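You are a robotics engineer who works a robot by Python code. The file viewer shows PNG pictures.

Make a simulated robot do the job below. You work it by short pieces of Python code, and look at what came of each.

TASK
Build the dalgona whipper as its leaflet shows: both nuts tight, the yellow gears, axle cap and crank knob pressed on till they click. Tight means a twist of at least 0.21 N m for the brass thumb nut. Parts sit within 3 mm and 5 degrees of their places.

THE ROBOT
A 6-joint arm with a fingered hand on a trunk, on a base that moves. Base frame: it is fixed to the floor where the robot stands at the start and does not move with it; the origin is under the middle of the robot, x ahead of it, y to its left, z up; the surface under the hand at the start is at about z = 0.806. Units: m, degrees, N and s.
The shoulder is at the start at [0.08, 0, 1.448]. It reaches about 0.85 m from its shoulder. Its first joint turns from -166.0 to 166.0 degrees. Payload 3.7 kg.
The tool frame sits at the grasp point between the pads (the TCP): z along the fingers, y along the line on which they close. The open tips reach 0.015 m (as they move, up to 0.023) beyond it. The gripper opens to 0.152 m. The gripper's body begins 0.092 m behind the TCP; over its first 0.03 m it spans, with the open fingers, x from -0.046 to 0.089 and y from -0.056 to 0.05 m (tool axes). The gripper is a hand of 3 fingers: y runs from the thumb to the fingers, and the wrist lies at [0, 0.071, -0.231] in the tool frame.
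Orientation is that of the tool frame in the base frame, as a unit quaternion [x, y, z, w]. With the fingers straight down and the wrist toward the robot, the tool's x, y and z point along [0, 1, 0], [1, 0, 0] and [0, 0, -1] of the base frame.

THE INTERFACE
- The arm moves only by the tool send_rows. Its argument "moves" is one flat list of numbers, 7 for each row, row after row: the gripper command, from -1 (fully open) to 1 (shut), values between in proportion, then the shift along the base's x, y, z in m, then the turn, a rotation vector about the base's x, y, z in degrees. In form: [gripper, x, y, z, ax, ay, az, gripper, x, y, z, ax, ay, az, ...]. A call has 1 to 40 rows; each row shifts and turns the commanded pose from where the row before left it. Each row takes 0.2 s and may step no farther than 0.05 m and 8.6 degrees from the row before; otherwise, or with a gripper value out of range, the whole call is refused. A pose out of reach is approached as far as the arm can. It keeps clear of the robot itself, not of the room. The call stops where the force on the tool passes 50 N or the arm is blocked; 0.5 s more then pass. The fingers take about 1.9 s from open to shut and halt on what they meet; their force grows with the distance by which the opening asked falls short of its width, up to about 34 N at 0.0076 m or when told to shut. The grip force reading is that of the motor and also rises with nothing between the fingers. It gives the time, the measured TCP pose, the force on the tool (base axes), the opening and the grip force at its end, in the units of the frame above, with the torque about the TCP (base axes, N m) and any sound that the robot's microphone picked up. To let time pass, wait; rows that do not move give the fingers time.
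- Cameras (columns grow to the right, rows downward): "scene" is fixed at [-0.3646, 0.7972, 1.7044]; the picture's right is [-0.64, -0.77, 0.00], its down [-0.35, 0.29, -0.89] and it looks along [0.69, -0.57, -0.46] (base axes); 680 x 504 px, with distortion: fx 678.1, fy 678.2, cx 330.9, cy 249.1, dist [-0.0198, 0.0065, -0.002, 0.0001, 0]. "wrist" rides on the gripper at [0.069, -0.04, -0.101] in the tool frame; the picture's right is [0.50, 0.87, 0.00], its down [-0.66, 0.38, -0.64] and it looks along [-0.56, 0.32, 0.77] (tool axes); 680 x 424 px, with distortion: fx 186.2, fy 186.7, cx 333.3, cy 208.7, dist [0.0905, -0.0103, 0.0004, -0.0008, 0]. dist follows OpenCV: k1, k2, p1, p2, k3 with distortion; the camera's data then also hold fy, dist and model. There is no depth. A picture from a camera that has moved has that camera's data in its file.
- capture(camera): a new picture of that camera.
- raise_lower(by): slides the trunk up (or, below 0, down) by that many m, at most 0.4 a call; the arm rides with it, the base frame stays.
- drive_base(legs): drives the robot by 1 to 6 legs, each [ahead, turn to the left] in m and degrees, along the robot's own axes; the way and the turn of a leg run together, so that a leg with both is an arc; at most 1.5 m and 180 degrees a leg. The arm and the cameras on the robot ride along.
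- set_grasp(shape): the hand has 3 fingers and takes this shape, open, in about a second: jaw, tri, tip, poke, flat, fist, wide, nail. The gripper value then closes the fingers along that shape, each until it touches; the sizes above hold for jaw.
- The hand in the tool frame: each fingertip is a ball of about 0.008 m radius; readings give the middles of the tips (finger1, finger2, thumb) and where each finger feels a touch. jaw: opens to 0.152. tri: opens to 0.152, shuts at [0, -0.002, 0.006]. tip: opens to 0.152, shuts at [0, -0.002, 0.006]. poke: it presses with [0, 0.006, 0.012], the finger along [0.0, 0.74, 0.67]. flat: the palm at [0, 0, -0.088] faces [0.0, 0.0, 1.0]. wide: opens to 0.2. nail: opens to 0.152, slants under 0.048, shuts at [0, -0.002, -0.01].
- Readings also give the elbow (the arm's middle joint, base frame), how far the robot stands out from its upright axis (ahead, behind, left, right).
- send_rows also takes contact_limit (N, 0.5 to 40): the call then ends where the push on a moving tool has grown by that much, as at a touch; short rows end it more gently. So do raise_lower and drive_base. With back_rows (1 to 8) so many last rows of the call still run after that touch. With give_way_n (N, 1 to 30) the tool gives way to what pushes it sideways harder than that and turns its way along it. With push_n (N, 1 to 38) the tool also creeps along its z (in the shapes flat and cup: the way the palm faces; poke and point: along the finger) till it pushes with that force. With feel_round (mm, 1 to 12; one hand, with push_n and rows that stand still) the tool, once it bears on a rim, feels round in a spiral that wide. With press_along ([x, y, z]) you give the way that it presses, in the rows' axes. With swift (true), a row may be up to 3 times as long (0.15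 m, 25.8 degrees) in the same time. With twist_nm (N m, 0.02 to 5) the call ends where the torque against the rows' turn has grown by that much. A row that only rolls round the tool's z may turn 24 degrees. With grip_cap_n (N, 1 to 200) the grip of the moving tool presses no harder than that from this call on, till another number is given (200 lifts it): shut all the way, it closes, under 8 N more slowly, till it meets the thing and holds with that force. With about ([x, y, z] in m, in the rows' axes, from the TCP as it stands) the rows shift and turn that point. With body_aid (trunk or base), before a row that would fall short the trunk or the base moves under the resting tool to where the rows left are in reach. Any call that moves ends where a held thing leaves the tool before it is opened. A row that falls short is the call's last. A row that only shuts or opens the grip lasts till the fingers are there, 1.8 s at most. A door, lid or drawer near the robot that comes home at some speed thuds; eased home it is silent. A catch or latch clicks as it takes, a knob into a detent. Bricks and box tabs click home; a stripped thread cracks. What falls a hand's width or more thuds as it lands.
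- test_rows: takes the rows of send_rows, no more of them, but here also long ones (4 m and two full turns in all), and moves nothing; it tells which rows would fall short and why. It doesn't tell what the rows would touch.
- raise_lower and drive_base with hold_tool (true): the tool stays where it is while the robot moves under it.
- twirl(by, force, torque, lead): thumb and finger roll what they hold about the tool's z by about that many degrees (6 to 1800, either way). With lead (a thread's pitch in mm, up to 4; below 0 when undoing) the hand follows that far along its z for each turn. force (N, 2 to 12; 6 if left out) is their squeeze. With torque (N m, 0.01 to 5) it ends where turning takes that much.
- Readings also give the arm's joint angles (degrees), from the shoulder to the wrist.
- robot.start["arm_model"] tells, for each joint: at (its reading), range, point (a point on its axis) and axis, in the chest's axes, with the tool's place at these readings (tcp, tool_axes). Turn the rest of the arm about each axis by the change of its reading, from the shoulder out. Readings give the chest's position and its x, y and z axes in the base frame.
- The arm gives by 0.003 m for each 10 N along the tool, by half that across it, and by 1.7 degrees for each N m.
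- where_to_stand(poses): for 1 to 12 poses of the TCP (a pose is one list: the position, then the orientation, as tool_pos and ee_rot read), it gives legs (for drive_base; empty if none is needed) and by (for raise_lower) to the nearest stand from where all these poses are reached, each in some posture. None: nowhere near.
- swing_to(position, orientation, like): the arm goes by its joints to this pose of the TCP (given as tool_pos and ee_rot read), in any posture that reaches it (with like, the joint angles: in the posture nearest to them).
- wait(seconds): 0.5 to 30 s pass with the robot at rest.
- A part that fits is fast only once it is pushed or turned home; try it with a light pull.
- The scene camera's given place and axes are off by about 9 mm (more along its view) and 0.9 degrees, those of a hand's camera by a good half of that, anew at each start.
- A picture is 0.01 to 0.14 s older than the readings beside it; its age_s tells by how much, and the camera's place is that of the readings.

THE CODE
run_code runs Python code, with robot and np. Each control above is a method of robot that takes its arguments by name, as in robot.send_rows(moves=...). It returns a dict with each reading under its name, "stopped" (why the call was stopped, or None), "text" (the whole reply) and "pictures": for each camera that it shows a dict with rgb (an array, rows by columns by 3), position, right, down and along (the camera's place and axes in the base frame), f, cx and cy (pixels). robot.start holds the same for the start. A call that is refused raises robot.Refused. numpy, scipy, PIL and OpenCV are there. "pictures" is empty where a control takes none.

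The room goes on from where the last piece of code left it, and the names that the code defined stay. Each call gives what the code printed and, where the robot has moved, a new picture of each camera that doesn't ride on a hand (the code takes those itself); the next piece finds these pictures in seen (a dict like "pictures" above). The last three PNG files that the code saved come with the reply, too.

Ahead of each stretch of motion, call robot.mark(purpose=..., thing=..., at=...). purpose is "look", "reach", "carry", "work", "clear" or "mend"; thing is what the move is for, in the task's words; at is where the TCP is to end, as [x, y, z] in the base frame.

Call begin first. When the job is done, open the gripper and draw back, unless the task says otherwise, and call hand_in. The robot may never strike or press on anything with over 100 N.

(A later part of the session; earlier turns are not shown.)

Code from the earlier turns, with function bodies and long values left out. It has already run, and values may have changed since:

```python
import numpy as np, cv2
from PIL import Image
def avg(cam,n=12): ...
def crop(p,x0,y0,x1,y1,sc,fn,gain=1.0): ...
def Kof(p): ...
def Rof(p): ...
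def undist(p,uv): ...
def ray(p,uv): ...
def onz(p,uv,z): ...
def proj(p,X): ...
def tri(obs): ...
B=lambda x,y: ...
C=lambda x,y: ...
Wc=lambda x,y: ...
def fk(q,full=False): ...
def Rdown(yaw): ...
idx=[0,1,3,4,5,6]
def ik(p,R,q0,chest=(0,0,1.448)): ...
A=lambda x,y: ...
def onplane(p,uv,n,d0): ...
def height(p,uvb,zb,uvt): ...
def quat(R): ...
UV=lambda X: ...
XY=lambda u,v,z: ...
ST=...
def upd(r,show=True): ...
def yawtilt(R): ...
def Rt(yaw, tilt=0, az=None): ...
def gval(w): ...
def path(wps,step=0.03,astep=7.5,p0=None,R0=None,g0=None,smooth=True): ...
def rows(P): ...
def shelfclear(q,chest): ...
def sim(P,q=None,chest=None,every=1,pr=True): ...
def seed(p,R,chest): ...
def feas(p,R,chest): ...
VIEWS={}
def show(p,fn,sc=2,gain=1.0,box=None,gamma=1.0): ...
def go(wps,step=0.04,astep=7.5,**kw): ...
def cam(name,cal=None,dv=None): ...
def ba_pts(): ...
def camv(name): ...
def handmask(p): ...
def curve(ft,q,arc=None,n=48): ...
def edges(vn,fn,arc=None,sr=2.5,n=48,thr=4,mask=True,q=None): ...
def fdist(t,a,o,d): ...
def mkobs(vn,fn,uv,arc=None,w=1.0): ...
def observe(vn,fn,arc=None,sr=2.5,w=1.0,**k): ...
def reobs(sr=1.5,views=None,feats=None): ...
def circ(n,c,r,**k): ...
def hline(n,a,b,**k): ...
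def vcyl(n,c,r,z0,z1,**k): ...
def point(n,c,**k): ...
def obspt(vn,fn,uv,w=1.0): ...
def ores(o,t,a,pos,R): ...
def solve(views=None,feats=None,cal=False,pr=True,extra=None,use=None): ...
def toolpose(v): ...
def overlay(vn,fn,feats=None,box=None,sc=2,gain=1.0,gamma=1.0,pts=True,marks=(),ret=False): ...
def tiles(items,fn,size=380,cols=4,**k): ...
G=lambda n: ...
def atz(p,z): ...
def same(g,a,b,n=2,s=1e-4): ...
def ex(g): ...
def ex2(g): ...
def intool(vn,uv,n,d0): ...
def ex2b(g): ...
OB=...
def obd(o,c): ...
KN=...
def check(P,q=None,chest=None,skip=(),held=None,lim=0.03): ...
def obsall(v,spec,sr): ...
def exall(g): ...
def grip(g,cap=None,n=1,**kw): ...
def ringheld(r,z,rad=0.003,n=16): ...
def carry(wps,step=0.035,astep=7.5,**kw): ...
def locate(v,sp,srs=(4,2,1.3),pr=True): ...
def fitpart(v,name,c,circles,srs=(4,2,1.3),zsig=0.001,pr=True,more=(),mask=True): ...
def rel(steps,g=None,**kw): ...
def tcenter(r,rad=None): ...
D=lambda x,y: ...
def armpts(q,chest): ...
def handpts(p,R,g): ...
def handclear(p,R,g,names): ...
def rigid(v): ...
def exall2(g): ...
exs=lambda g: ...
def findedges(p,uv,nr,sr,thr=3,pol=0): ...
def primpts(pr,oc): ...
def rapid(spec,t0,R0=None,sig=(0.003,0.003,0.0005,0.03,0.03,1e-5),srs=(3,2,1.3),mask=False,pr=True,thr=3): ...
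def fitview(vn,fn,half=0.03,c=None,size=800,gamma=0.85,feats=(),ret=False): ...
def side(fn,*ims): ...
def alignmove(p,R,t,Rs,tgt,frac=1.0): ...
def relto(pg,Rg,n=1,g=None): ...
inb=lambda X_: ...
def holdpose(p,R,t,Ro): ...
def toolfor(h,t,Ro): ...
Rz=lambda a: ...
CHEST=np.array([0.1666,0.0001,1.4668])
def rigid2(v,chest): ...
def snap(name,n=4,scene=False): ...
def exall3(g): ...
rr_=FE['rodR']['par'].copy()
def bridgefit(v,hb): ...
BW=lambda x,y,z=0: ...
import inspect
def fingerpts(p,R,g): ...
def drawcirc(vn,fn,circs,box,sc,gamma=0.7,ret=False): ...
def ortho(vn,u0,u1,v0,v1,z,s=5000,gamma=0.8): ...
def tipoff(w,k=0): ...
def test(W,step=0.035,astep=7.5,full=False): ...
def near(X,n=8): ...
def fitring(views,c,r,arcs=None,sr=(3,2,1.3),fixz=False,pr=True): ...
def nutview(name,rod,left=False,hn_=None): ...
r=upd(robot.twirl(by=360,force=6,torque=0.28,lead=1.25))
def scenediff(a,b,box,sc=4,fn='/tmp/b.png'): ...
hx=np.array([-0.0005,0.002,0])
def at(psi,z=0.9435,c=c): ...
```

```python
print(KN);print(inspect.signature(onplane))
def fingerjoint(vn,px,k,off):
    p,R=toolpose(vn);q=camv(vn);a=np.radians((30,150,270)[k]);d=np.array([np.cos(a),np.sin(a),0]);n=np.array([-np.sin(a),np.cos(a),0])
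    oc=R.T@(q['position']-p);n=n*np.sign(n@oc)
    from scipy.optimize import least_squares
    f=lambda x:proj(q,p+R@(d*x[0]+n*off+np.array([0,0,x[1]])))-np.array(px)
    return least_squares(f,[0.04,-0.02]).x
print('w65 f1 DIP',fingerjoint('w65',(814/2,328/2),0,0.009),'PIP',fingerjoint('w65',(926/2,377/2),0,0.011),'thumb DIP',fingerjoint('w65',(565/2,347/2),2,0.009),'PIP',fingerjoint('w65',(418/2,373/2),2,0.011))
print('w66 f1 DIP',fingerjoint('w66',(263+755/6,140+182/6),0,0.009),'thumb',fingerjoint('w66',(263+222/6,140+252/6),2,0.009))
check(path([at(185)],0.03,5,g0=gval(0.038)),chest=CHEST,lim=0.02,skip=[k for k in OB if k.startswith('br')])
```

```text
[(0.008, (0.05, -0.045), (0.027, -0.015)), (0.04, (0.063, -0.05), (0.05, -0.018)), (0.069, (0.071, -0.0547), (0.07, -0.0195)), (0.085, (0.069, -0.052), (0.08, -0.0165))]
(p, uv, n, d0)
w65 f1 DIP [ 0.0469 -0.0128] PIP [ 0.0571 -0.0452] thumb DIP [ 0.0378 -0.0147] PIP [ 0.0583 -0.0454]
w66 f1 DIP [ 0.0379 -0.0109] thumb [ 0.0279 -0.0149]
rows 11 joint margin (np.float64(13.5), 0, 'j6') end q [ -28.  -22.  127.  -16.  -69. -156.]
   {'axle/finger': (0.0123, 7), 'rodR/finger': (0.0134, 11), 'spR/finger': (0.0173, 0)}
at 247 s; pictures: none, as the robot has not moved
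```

```python
def arcW(psi0,psi1,z,c,g,astep=8.0):
    n=int(np.ceil(abs(psi1-psi0)/astep));return [(np.array([c[0],c[1],z])-Rt(a)@hx,Rt(a),g) for a in np.linspace(psi0,psi1,n+1)[1:]]
cR=np.array([0.4629,0.0857])
r=go(arcW(130.8,183,0.943,cR,gval(0.037)),0.03,8.55)
snap('w70');p,R=toolpose('w70');print('nut axis off',(p+R@hx)[:2]-cR,p[2])
r=grip(1.0,cap=8,n=1)
r=go(arcW(183,117,0.9428,cR,1.0,8.3),0.03,8.55,twist_nm=0.12)
p,R,t,Ro=nutview('w71',rr_,hn_=np.array([-0.0005,0.002,0.001]))
```

```text
t 248.7 p [0.4658 0.0842 0.9441] yaw 183.08 tilt 0.16 F [-0.1, 0.2, -0.6] T [-0.01, 0.01, 0.0] w 0.0375 gf 0.0 q [-28.4, -21.3, 0.0, 127.3, -17.0, -69.6, -153.9] STOP: None
   > joints allow a turn about the tool's z of: [70.0, 0.0]
nut axis off [ 0.0016 -0.0001] 0.9439509799247302
t 250.1 p [0.466  0.0834 0.9432] yaw 183.00 tilt 0.26 F [0.7, -0.8, -0.7] T [-0.01, 0.05, 0.0] w 0.0226 gf 5.9 q [-28.4, -21.4, 0.0, 127.2, -17.1, -69.6, -153.7] STOP: None
   > mean force: [-0.05, 0.29, 0.16]
   > touch: [[0.0107, 0.0092, 0.0066], [-0.0149, 0.0077, 0.0058], [-0.0002, -0.0095, 0.0044]]
   > joints allow a turn about the tool's z of: [70.0, 0.0]
   tips [[0.0171, 0.01, 0.0062], [-0.0204, 0.0103, 0.0063], [0.0001, -0.0165, 0.0052]]
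t 252.2 p [0.4627 0.0833 0.9416] yaw 116.96 tilt 0.32 F [0.6, -6.0, 1.6] T [-0.06, 0.01, 0.02] w 0.0227 gf 8.2 q [-38.9, -9.6, 0.0, 117.9, -42.8, -111.6, -93.5] STOP: None
   > touch: [[0.0109, 0.0084, 0.0059], [-0.0142, 0.0071, 0.0064], [0.0002, -0.0109, 0.006]]
   > joints allow a turn about the tool's z of: [0.0, -70.0]
w71 dtool mm [-0.8  1.4 -1.4] deg [ 0.    0.02 -0.06] sd [0.2 0.2 0.2]
   {'bF': (5, 0.32), 'bB': (29, 0.41), 'bR': (16, 0.09), 'hA': (24, 0.31), 'baseF': (21, 0.19), 'baseR': (44, 0.35)}
   tool [0.4621 0.0861 0.9417] yaw 116.98 tilt 0.33 z axis [-0.0027 -0.0051 -1.    ]
fit [0.462  0.0878 0.9417] axis [-0.0105 -0.0084  0.9999] yaw -0.00 sd [ 0.14  0.21  0.37 12.47 14.5   0.01] [('w71', 'c', 24, 0.3), ('w71', 'c', 46, 0.18), ('w71', 'c', 7, 0.14)]
in hand [-0.0007  0.0016  0.    ] off rod [-0.001   0.0022] bottom 0.9286723696406443
at 252 s; pictures: scene, a.png
```

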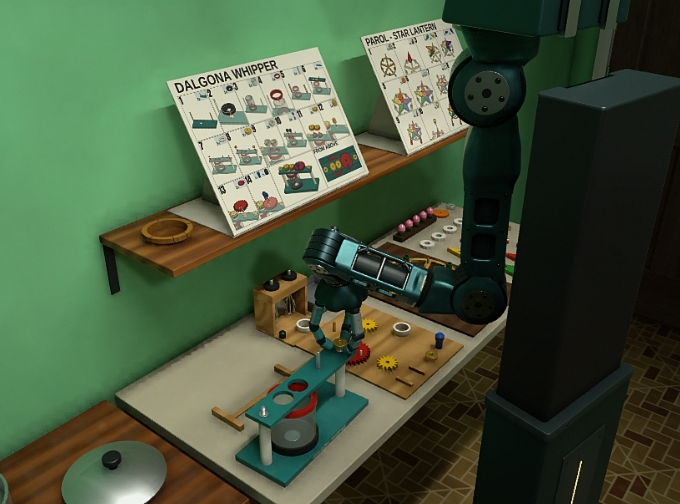

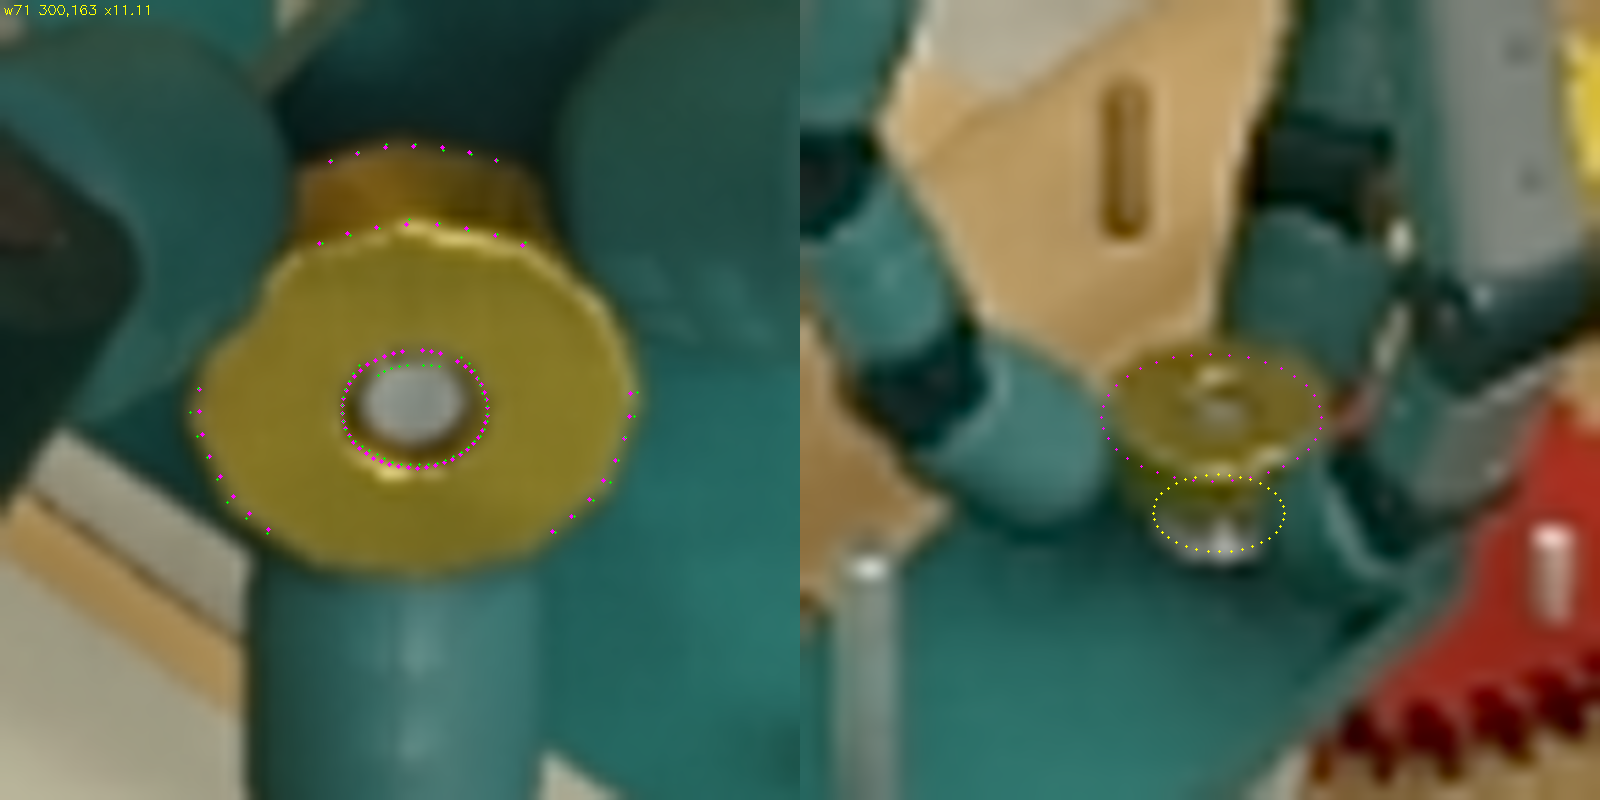

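```python
scenediff('Sw69','Sw71',(225,320,385,495),5)
overlay('w71','/tmp/a.png',None,(230,60,480,330),4)
```

```text
at 252 s; pictures: b.png, a.png
```

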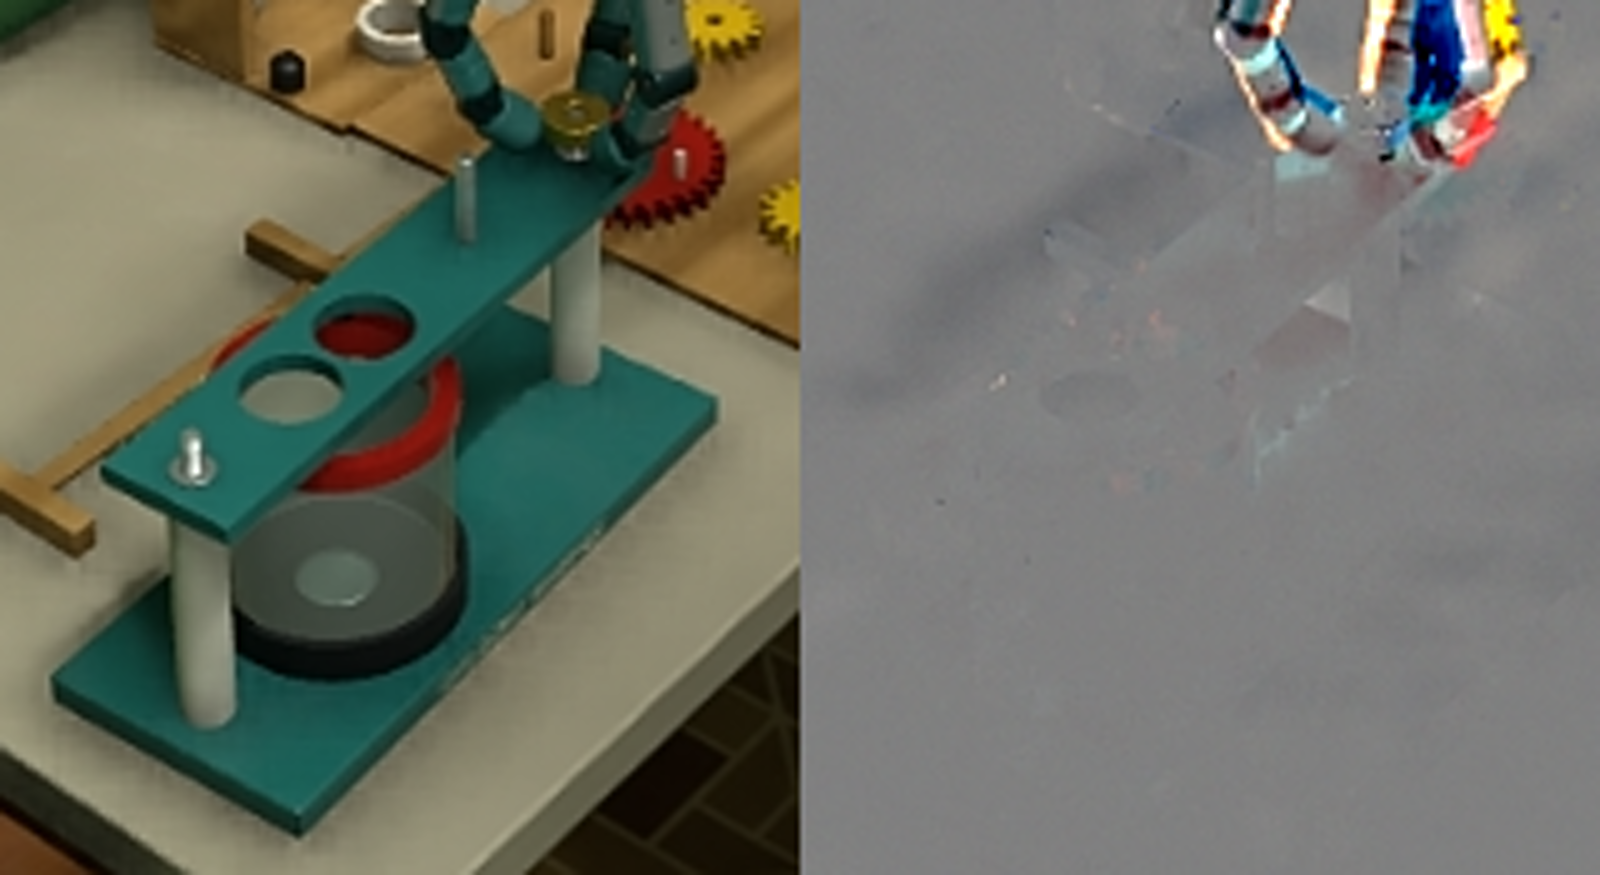

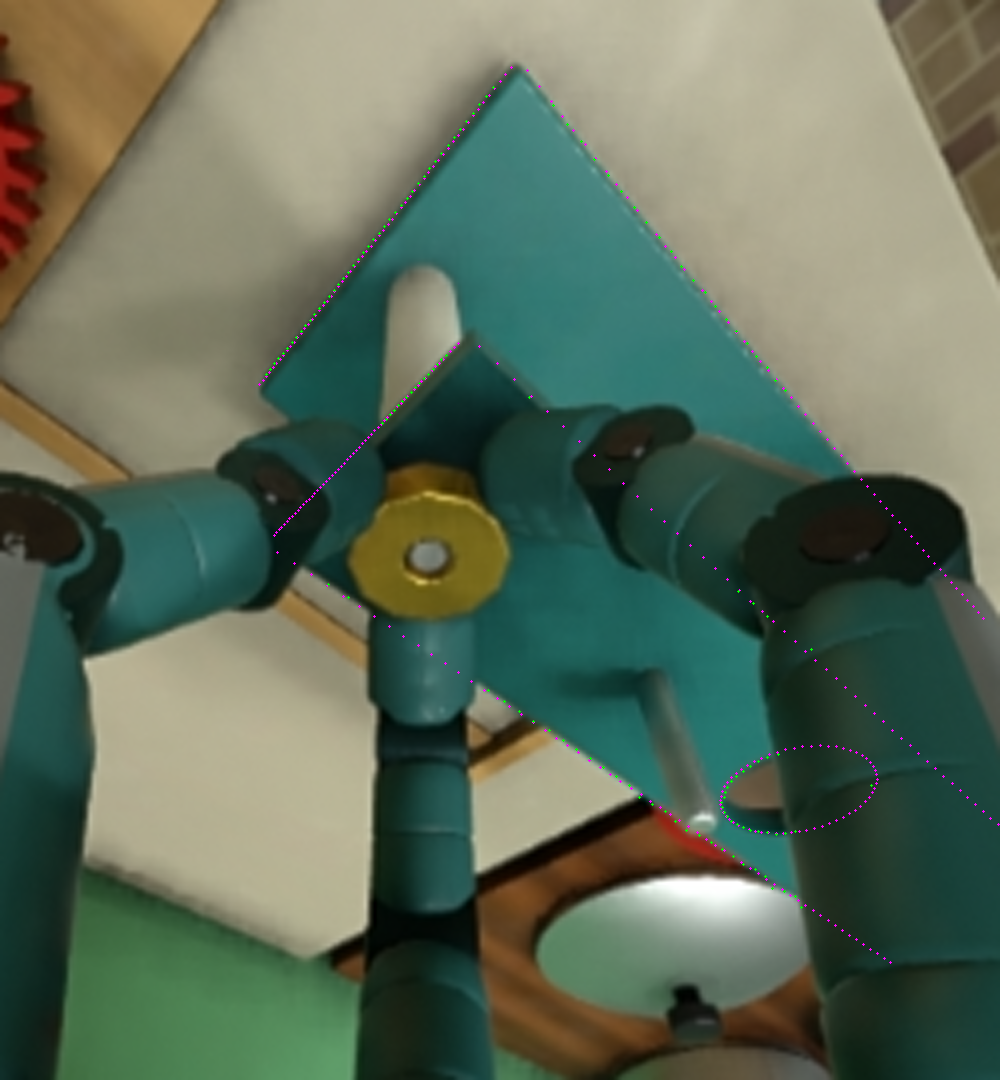

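```python
def nutdepth(v,rod,pr=True,arcs=[(-30,30),(80,140),(220,280)],zg=0.9425):
    q=camv(v);p,R=toolpose(v);g=p+R@np.array([-0.0005,0.002,0]);g[2]=0.9415
    xi=fitring([v],g,0.0029,fixz=True,sr=(2,1.3,1.0),pr=False)
    xo=fitring([v],[xi[0],xi[1],zg],0.0137,arcs,fixz=True,sr=(2,1.3),pr=False)
    d=q['position']-xo[:3];h=d[:2]/np.linalg.norm(d[:2]);s=(xi[:2]-xo[:2])@h;z=zg+s*d[2]/np.linalg.norm(d[:2])
    if pr: print(v,'rod tip',xi,'nut r %.4f'%xo[3],'top over rod tip %.2f mm'%((z-0.9415)*1000),'side %.2f'%(1000*np.cross(np.r_[h,0],np.r_[xi[:2]-xo[:2],0])[2]))
    return z
rigid2(VIEWS['w71'],CHEST)
for v in ('w68','w69','w70','w71'): nutdepth(v,rr_)
ims=[drawcirc(v,None,[],(316,177,360,221),9,ret=True) for v in ('w68','w69','w70','w71')]
ims2=[drawcirc('S'+v,None,[],(329,337,351,359),18,ret=True) for v in ('w67','w68','w69','w71')]
Image.fromarray(np.vstack([np.hstack(ims),np.hstack(ims2)])).save('/tmp/a.png')
```

```text
w68 rod tip [0.463  0.0858 0.9415 0.0028] nut r 0.0137 top over rod tip 1.75 mm side 0.06
w69 rod tip [0.4627 0.0855 0.9415 0.0029] nut r 0.0137 top over rod tip 1.16 mm side -0.04
w70 rod tip [0.4633 0.0864 0.9415 0.003 ] nut r 0.0135 top over rod tip 1.34 mm side -0.00
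w71 rod tip [0.4619 0.0874 0.9415 0.0029] nut r 0.0135 top over rod tip 1.00 mm side 0.07
at 252 s; pictures: a.png
```

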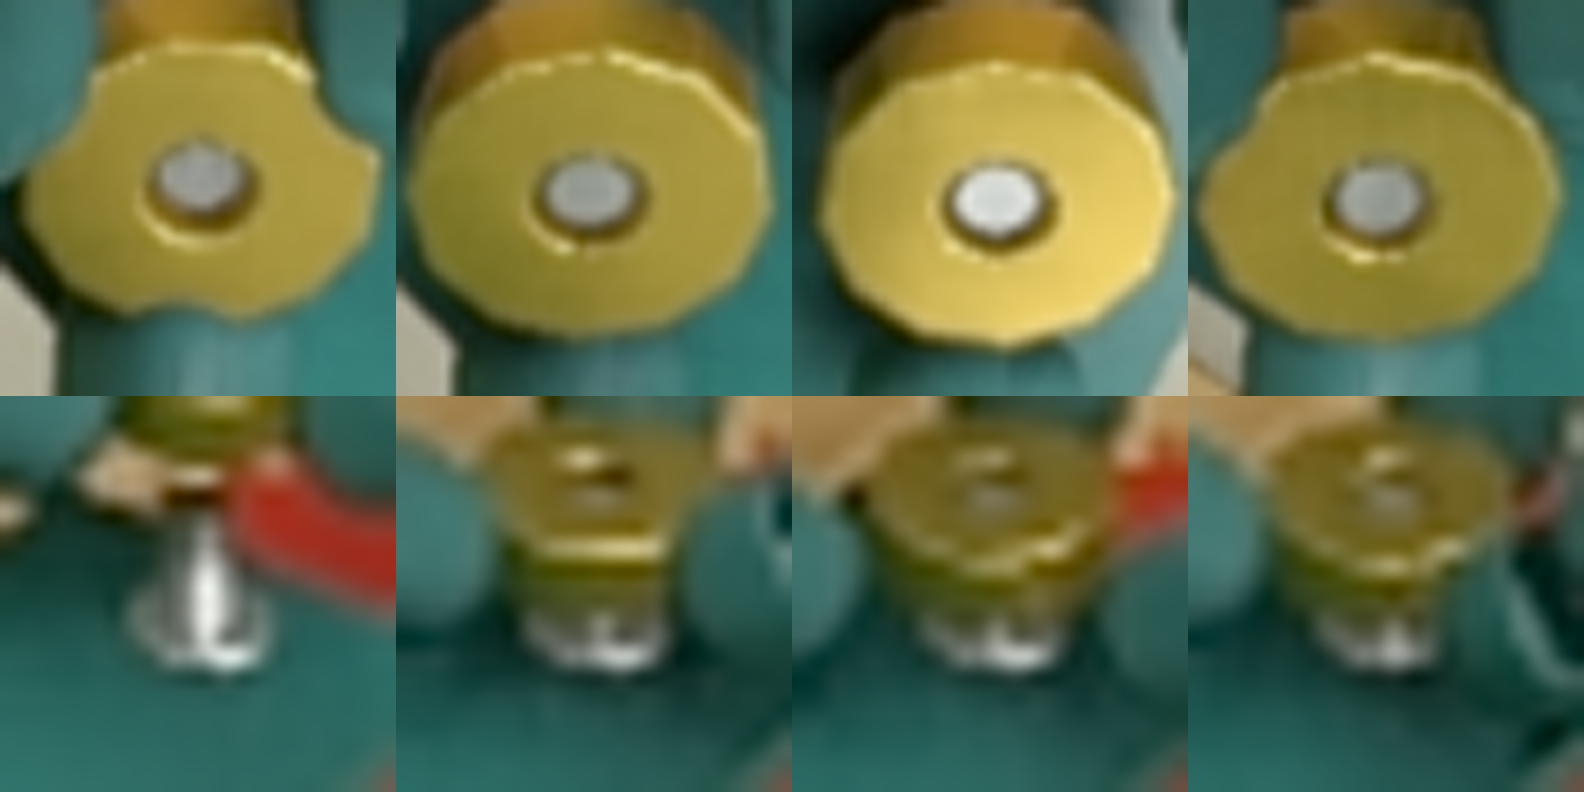

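```python
def stroke(psi0,psi1,corr=(0,0,0),dz=-0.00022,cap=8,tw=0.12,wopen=0.037,pre=(0,0,0),pr=True):
    """hand is at psi0 holding; open, turn back to psi1, shut, turn to psi0"""
    a=psi1-psi0;go_=gval(wopen);d=-(Rt(psi1)@hx-Rt(psi0)@hx)+np.array(corr)
    m=[go_,0,0,0,0,0,0]
    m+=[go_]+list(d+np.array(pre))+[0,0,8.4]
    n=int(np.ceil((a-8.4)/15));m+=[go_,0,0,0,0,0,(a-8.4)/n]*n
    m+=[1.0,0,0,0,0,0,0]
    n=int(np.ceil(a/8.4));A=np.linspace(psi1,psi0,n+1)
    for i in range(n):
        s=-(Rt(A[i+1])@hx-Rt(A[i])@hx)-np.array(corr)/n+[0,0,dz/n];m+=[1.0]+list(s)+[0,0,-a/n]
    r=robot.send_rows(moves=[float(x) for x in m],grip_cap_n=cap,twist_nm=tw);ST['g']=1.0
    upd(r,show=False)
    if pr: print('t',r['t'],'p',r['tool_pos'],'yaw %.1f tilt %.2f'%yawtilt(ST['R']),'F',r['contact_force'],'T',r['ft_torque'],'w',r['grip_width'],'gf',r['grip_force'],r['stopped'],[l for l in r['text'].split('\n') if 'sound' in l or 'reach' in l])
    return r
r=stroke(117,183,corr=(-0.0016,0.0014,0),pre=(0.0003,-0.0014,0.0004))
if not r['stopped'] and np.linalg.norm(r['contact_force'])<7:
    r=stroke(117,183,corr=(-0.0016,0.0014,0))
snap('w72',scene=True);nutdepth('w72',rr_);drawcirc('w72','/tmp/a.png',[],(296,157,380,241),9)
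```

```text
t 258.1 p [0.4631, 0.0855, 0.9428] yaw 116.8 tilt 0.16 F [-0.3, 3.6, 0.6] T [0.07, -0.03, 0.03] w 0.0233 gf 7.7 None []
t 263.5 p [0.4642, 0.0854, 0.9443] yaw 117.2 tilt 0.51 F [0.5, 5.4, 0.3] T [0.02, 0.04, 0.04] w 0.0221 gf 7.9 None []
w72 rod tip [0.4637 0.0875 0.9415 0.0027] nut r 0.0132 top over rod tip -1.28 mm side -0.71
at 263 s; pictures: scene, a.png
```

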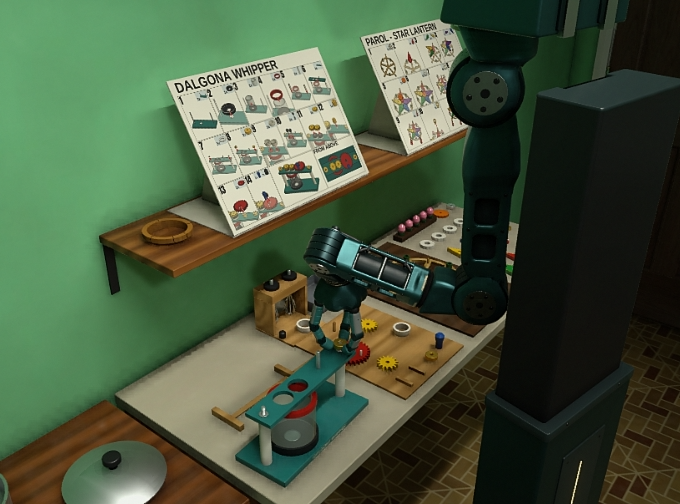

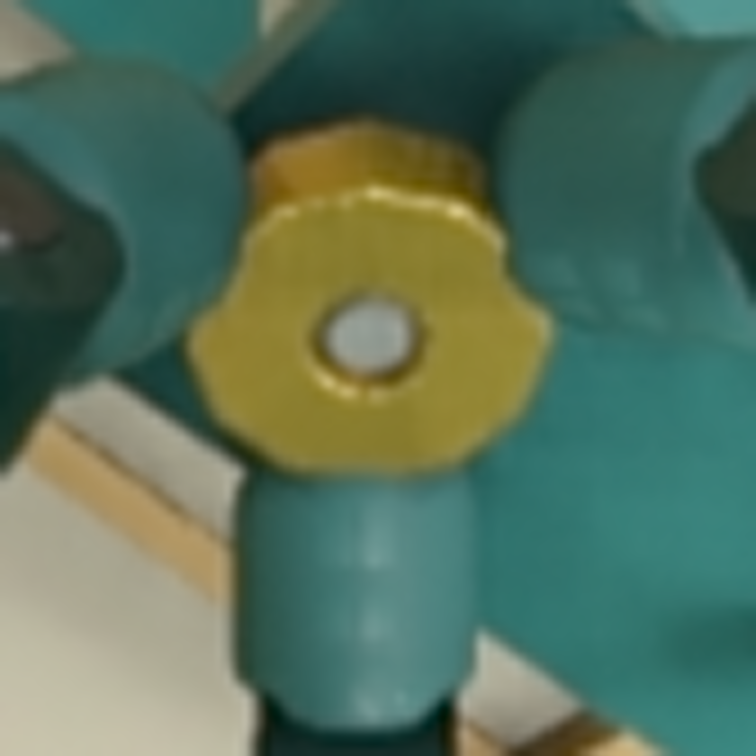

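```python
def nutdepth(v,rod,pr=True,arcs=[(-30,30),(80,140),(220,280)],zg=0.9415):
    q=camv(v);p,R=toolpose(v);g=p+R@np.array([-0.0005,0.002,0]);g[2]=0.9415
    xo=fitring([v],[g[0],g[1],zg],0.0135,arcs,fixz=True,sr=(3,2,1.3),pr=False)
    xi=fitring([v],[xo[0],xo[1],0.9415],0.0029,fixz=True,sr=(1.5,1.3,1.0),pr=False)
    d=q['position']-xo[:3];h=d[:2]/np.linalg.norm(d[:2]);s=(xi[:2]-xo[:2])@h;z=zg+s*d[2]/np.linalg.norm(d[:2])
    if pr: print('  ',v,'rod tip',xi,'nut r %.4f'%xo[3],'top over rod tip %.2f mm'%((z-0.9415)*1000),'side %.2f'%(1000*np.cross(np.r_[h,0],np.r_[xi[:2]-xo[:2],0])[2]))
    return z
nutdepth('w72',rr_)
def run_strokes(c,psi0,psi1,n,corr,ztop,tw=0.12,cap=8):
    for i in range(n):
        snap('tmp',n=2);p,R=toolpose('tmp');F=np.array(ST['last']['contact_force'])
        zt=nutdepth('tmp',None,zg=ztop[0]) ;ztop[0]=0.6*ztop[0]+0.4*zt if abs(zt-ztop[0])<0.001 else ztop[0]
        yaw=yawtilt(R)[0]%360
        pre=np.array([c[0],c[1],max(ztop[0]+0.001,0.9415)])-Rt(yaw)@hx-(p-F*0.00015*0)
        pre[:2]+=F[:2]*0.00015
        r=stroke(psi0,psi1,corr=corr,pre=pre,tw=tw,cap=cap);ztop[0]-=0.00022
        if r['stopped'] or np.linalg.norm(r['contact_force'])>9 or abs(r['ft_torque'][2])>0.09: break
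    return r
ZT=[0.942]
r=run_strokes(cR,117,183,4,(-0.001,0.0005,0),ZT)
snap('w73',scene=True);nutdepth('w73',rr_,zg=ZT[0]);drawcirc('w73','/tmp/a.png',[],(296,157,380,241),9)
```

```text
   w72 rod tip [0.4639 0.0859 0.9415 0.0036] nut r 0.0134 top over rod tip 0.36 mm side 0.35
   tmp rod tip [0.4629 0.0852 0.9415 0.003 ] nut r 0.0133 top over rod tip 1.84 mm side -0.17
t 269.4 p [0.4614, 0.0846, 0.9426] yaw 117.0 tilt 0.26 F [-1.0, 5.7, 0.0] T [0.05, -0.01, 0.05] w 0.0235 gf 7.9 None []
   tmp rod tip [0.4625 0.0851 0.9415 0.0031] nut r 0.0137 top over rod tip 0.63 mm side -0.11
t 275.3 p [0.4636, 0.0851, 0.9432] yaw 116.6 tilt 0.36 F [0.0, 3.8, 0.5] T [0.05, 0.05, 0.01] w 0.0245 gf 8.2 None []
   tmp rod tip [0.4623 0.0857 0.9415 0.0031] nut r 0.0137 top over rod tip 0.61 mm side -0.17
t 280.6 p [0.4634, 0.0854, 0.9433] yaw 116.8 tilt 0.23 F [-1.4, 1.7, -0.2] T [0.0, 0.01, 0.04] w 0.0221 gf 8.5 None []
   tmp rod tip [0.4624 0.0857 0.9415 0.0032] nut r 0.0136 top over rod tip 0.74 mm side -0.34
t 286.0 p [0.4621, 0.0831, 0.9429] yaw 117.1 tilt 0.26 F [-3.6, 0.1, -0.6] T [-0.01, -0.01, 0.03] w 0.023 gf 7.6 None []
   w73 rod tip [0.4622 0.0854 0.9415 0.0032] nut r 0.0136 top over rod tip 0.27 mm side -0.34
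at 286 s; pictures: scene, a.png
```

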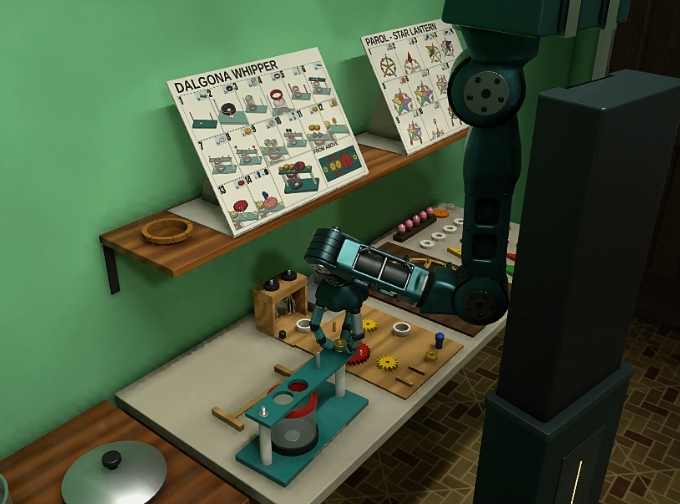

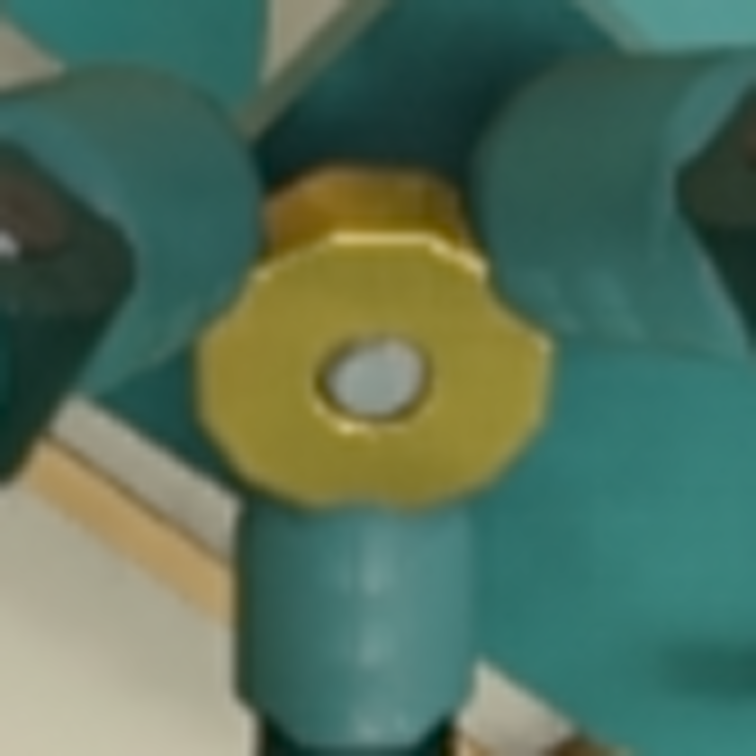

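```python
def run_strokes(c,psi0,psi1,n,corr,ztop,tw=0.12,cap=8):
    for i in range(n):
        snap('tmp',n=1);p,R=toolpose('tmp');F=np.array(ST['last']['contact_force'])
        yaw=yawtilt(R)[0]%360
        pre=np.array([c[0],c[1],max(ztop[0]+0.001,0.9412)])-Rt(yaw)@hx-p
        pre[:2]+=F[:2]*0.00015
        r=stroke(psi0,psi1,corr=corr,pre=pre,tw=tw,cap=cap);ztop[0]-=0.0002
        if r['stopped'] or np.linalg.norm(r['contact_force'])>9 or abs(r['ft_torque'][2])>0.09: break
    return r
ZT=[0.9412]
r=run_strokes(cR,117,183,6,(-0.001,0.0003,0),ZT)
snap('w74',scene=True)
ims=[drawcirc(v,None,[],(316,177,360,221),9,ret=True) for v in ('w68','w71','w73','w74')]
ims2=[drawcirc('S'+v,None,[],(329,337,351,359),18,ret=True) for v in ('w68','w71','w73','w74')]
Image.fromarray(np.vstack([np.hstack(ims),np.hstack(ims2)])).save('/tmp/a.png')
```

```text
t 291.4 p [0.4626, 0.0832, 0.9428] yaw 116.9 tilt 0.00 F [-3.8, 2.1, 1.1] T [0.04, -0.01, 0.0] w 0.0219 gf 7.8 None []
t 296.9 p [0.4637, 0.0842, 0.9414] yaw 117.1 tilt 0.34 F [-3.0, 0.8, -0.5] T [0.05, -0.01, 0.02] w 0.0239 gf 7.8 None []
t 302.1 p [0.4622, 0.0834, 0.9413] yaw 117.0 tilt 0.16 F [-3.3, 1.1, -0.3] T [0.03, 0.01, 0.01] w 0.0226 gf 7.9 None []
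t 307.6 p [0.4628, 0.084, 0.9413] yaw 117.1 tilt 0.26 F [-2.9, 4.0, -0.2] T [0.05, 0.01, 0.04] w 0.0223 gf 7.8 None []
t 313.6 p [0.4637, 0.0845, 0.9396] yaw 116.9 tilt 0.23 F [0.4, -0.1, 0.8] T [-0.03, 0.03, 0.07] w 0.0195 gf 5.5 None []
t 319.0 p [0.4621, 0.0855, 0.942] yaw 117.0 tilt 0.23 F [-0.5, 2.3, 0.6] T [0.03, 0.03, 0.05] w 0.0224 gf 5.9 None []
at 319 s; pictures: scene, a.png
```

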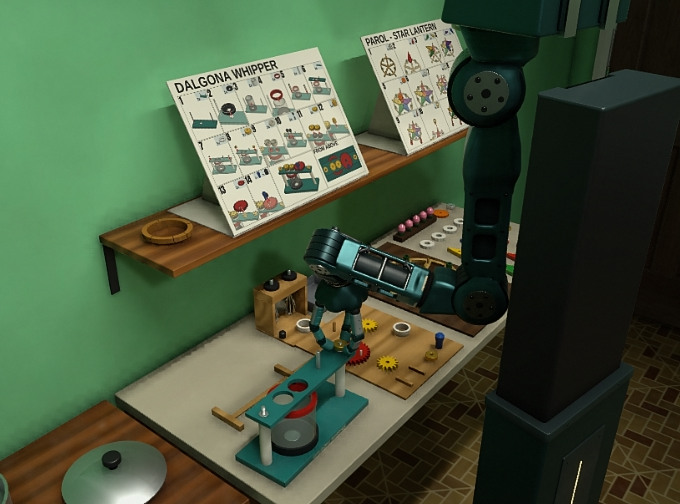

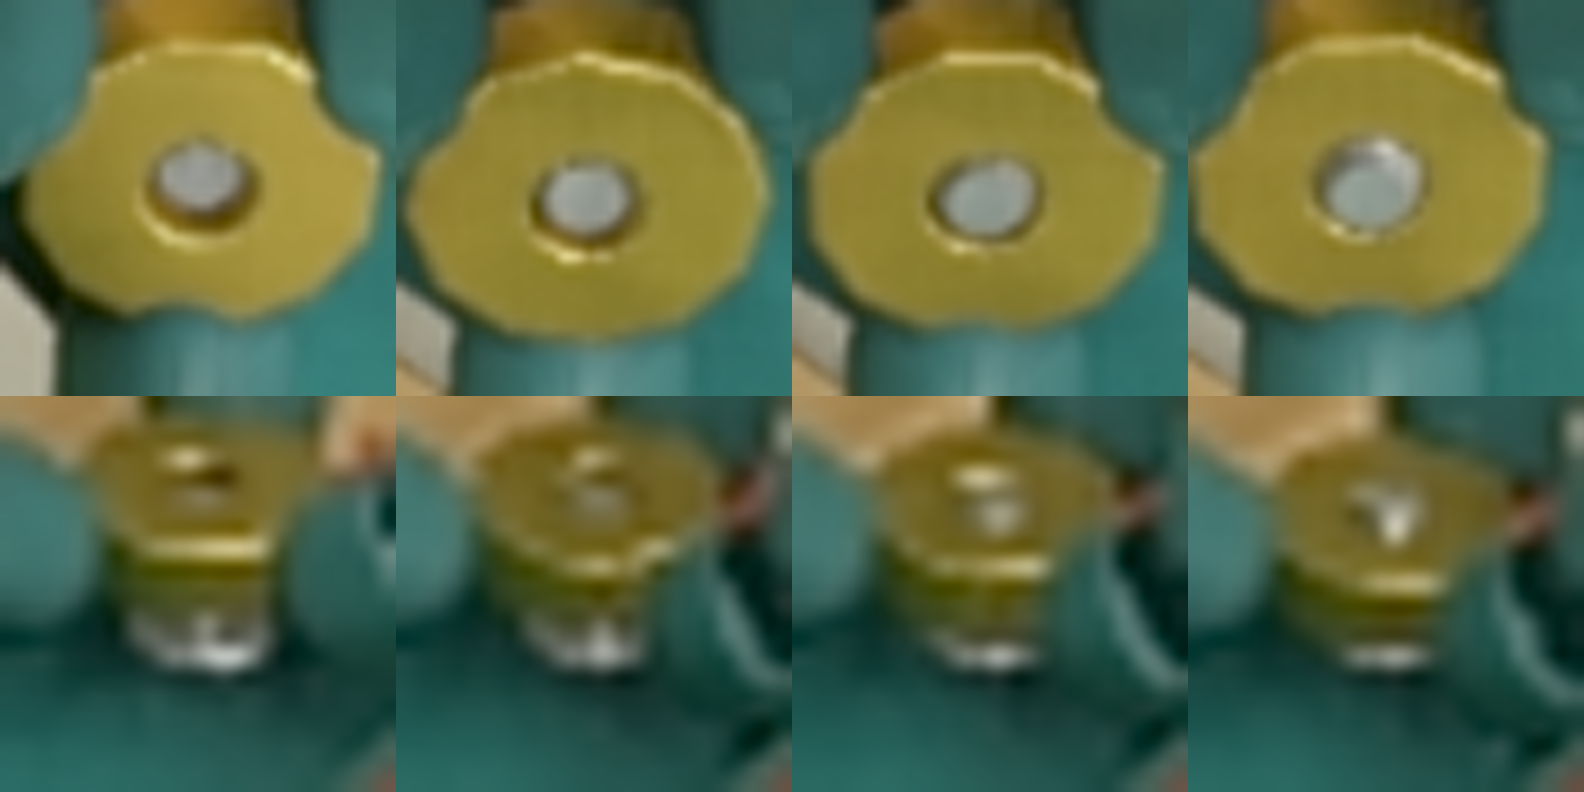

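```python
p,R=toolpose('w74')
go_=gval(0.037)
r=grip(go_,n=1)
r=go(arcW(117,160,0.9412,cR,go_,8.3),0.03,8.55)
snap('w75');p,R=toolpose('w75');print('nut axis off',(p+R@hx)[:2]-cR,p[2]);nutdepth('w75',rr_,zg=0.9395)
drawcirc('w75','/tmp/a.png',[],(296,157,380,241),9)
```

```text
t 320.1 p [0.4615 0.0846 0.9429] yaw 117.18 tilt 0.11 F [-0.5, -0.3, 0.2] T [0.04, 0.0, 0.01] w 0.0366 gf 0.1 q [-38.5, -10.0, 0.0, 118.1, -42.3, -110.9, -93.5] STOP: None
   > mean force: [-0.62, 0.75, 0.38]
   > joints allow a turn about the tool's z of: [0.0, -60.0]
   tips [[0.0231, 0.0131, 0.0073], [-0.0231, 0.0131, 0.0064], [0.0002, -0.0268, 0.0062]]
t 321.7 p [0.4665 0.0836 0.9395] yaw 159.89 tilt 0.16 F [-0.3, -0.1, -0.1] T [0.0, -0.01, -0.01] w 0.0366 gf 0.2 q [-34.9, -18.2, 0.0, 124.5, -31.9, -82.0, -127.4] STOP: None
   > joints allow a turn about the tool's z of: [50.0, -20.0]
nut axis off [ 0.0019 -0.0003] 0.9404997300884564
   w75 rod tip [0.4632 0.0856 0.9415 0.0029] nut r 0.0136 top over rod tip -0.99 mm side -0.12
at 322 s; pictures: scene, a.png
```

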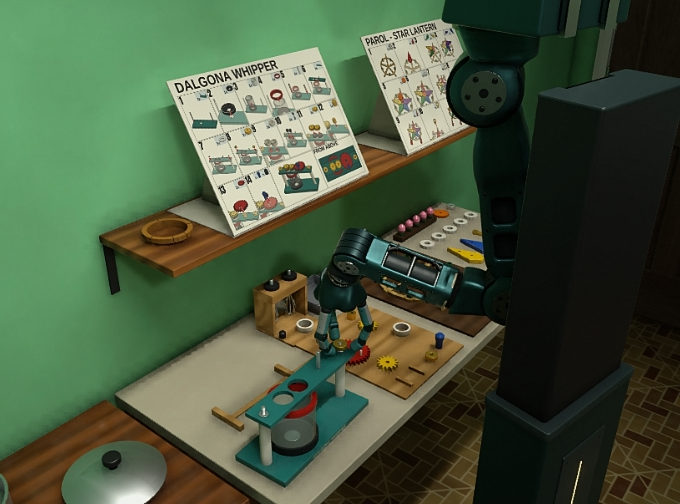

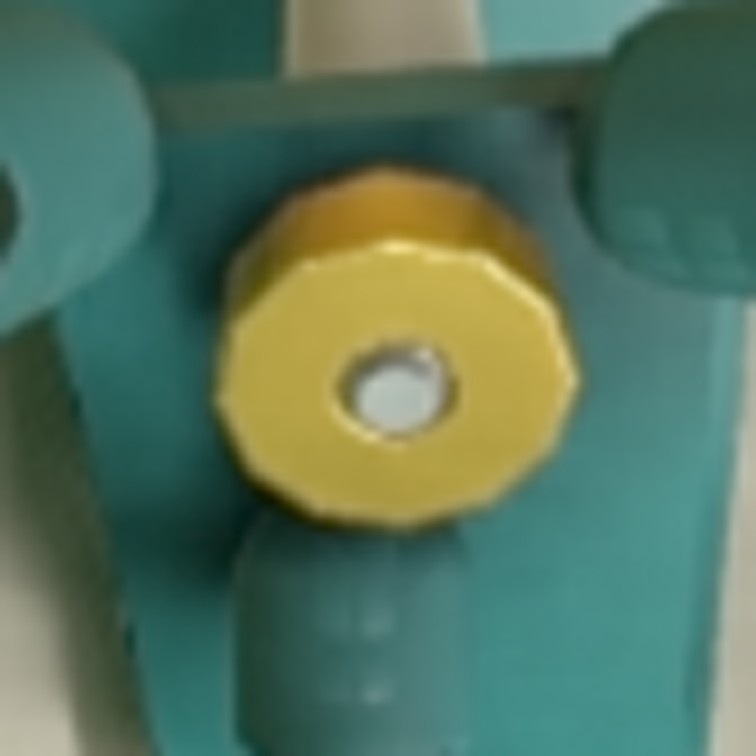

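```python
r=rel([(-0.0017,0.0003,0.0007)])
r=grip(1.0,cap=200,n=3)
def tighten(deg,step,tw,psi=None):
    psi=yawtilt(ST['R'])[0]%360;n=int(round(deg/step));A=np.linspace(psi,psi-deg,n+1);st=[]
    for i in range(n): st.append(tuple(-(Rt(A[i+1])@hx-Rt(A[i])@hx))+(0,0,-step))
    return rel(st,g=1.0,twist_nm=tw)
r=tighten(42,1.5,0.25)
print(r['fingertips'])
snap('w76',scene=True);drawcirc('w76','/tmp/a.png',[],(286,147,390,251),8)
```

```text
t 322.4 p [0.4637 0.0843 0.9415] yaw 159.80 tilt 0.16 F [0.4, 0.3, -0.9] T [0.0, -0.03, -0.02] w 0.0366 gf 0.1 q [-35.6, -18.5, 0.0, 124.9, -32.3, -82.5, -126.7] STOP: None
   > joints allow a turn about the tool's z of: [50.0, -20.0]
t 323.9 p [0.4643 0.0835 0.9402] yaw 159.80 tilt 0.23 F [0.5, -3.0, 0.9] T [0.02, 0.02, 0.05] w 0.0229 gf 33.9 q [-35.4, -18.6, 0.0, 124.7, -32.2, -82.2, -126.8] STOP: None
   > mean force: [0.11, -0.63, 0.17]
   > touch: [[0.0102, 0.0082, 0.0054], [-0.014, 0.008, 0.0051], [-0.0006, -0.0116, 0.0045]]
   > joints allow a turn about the tool's z of: [50.0, -20.0]
   tips [[0.0152, 0.0092, 0.0048], [-0.0172, 0.0101, 0.0045], [0.0004, -0.0155, 0.0048]]
t 330.0 p [0.4618 0.082  0.9399] yaw 117.88 tilt 0.34 F [-3.9, 0.0, -0.6] T [0.01, 0.03, 0.0] w 0.0231 gf 34.0 q [-38.4, -10.0, 0.0, 117.7, -42.2, -110.4, -94.2] STOP: None
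   > touch: [[0.0101, 0.0085, 0.0055], [-0.0133, 0.0065, 0.0052], [-0.002, -0.0108, 0.0054]]
   > joints allow a turn about the tool's z of: [0.0, -60.0]
[[0.0152, 0.0092, 0.0048], [-0.0172, 0.0101, 0.0045], [0.0004, -0.0155, 0.0048]]
at 330 s; pictures: scene, a.png
```

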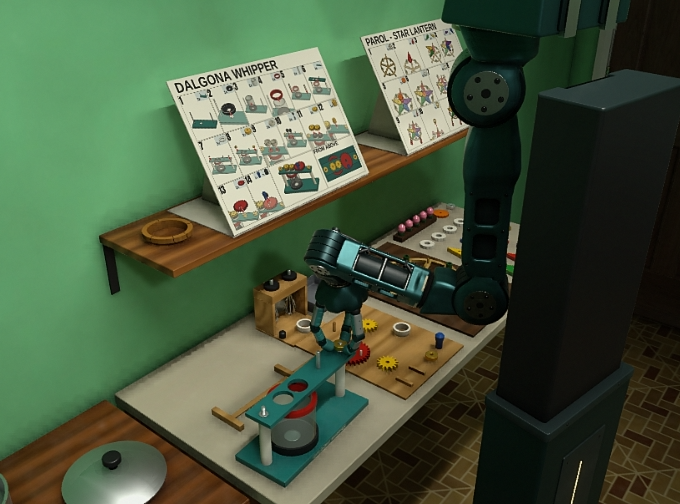

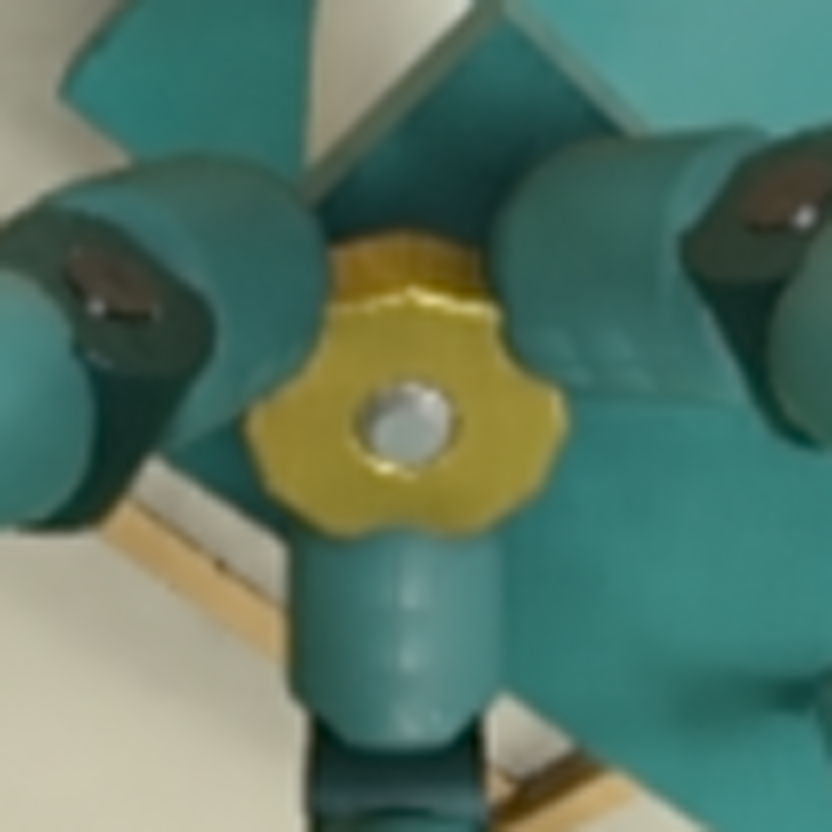

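```python
def run_strokes(c,psi0,psi1,n,corr,z,tw=0.12,cap=12):
    for i in range(n):
        snap('tmp',n=1);p,R=toolpose('tmp');F=np.array(ST['last']['contact_force'])
        yaw=yawtilt(R)[0]%360
        pre=np.array([c[0],c[1],z])-Rt(yaw)@hx-p
        pre[:2]+=F[:2]*0.00015
        r=stroke(psi0,psi1,corr=corr,pre=pre,tw=tw,cap=cap)
        if r['stopped'] or np.linalg.norm(r['contact_force'])>9 or abs(r['ft_torque'][2])>0.09: break
    return r
r=run_strokes(cR,117.5,183,6,(0.0,0.0,0),0.9415)
snap('w77',scene=True);nutdepth('w77',rr_,zg=0.9395)
ims=[drawcirc(v,None,[],(316,177,360,221),9,ret=True) for v in ('w73','w74','w76','w77')]
ims2=[drawcirc('S'+v,None,[],(329,337,351,359),18,ret=True) for v in ('w73','w74','w76','w77')]
Image.fromarray(np.vstack([np.hstack(ims),np.hstack(ims2)])).save('/tmp/a.png')
```

```text
t 335.5 p [0.4637, 0.0829, 0.9417] yaw 117.8 tilt 0.36 F [0.1, -2.7, -0.2] T [0.0, 0.04, 0.03] w 0.0211 gf 12.0 None []
t 341.4 p [0.4634, 0.0833, 0.9409] yaw 118.1 tilt 0.16 F [2.2, -2.8, -0.4] T [0.0, 0.01, 0.02] w 0.0228 gf 12.3 None []
t 346.8 p [0.4642, 0.0828, 0.9406] yaw 117.5 tilt 0.16 F [1.1, -3.4, -0.3] T [0.01, -0.01, 0.02] w 0.0205 gf 12.3 None []
t 352.5 p [0.4637, 0.0828, 0.9408] yaw 117.8 tilt 0.36 F [0.4, -1.9, 0.1] T [-0.02, -0.04, 0.05] w 0.0228 gf 12.1 None []
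t 358.1 p [0.4623, 0.0818, 0.9422] yaw 118.0 tilt 0.23 F [-2.0, -1.9, -0.1] T [-0.02, 0.02, 0.06] w 0.0219 gf 11.7 None []
t 364.0 p [0.4636, 0.0828, 0.9411] yaw 118.0 tilt 0.16 F [0.1, -2.3, 0.5] T [-0.01, 0.0, 0.15] w 0.0218 gf 11.9 stopped in row 15: the torque grew by the amount asked; the commanded pose is now the measured one []
   w77 rod tip [0.4626 0.0863 0.9415 0.0031] nut r 0.0135 top over rod tip -3.12 mm side -0.12
at 364 s; pictures: scene, a.png
```

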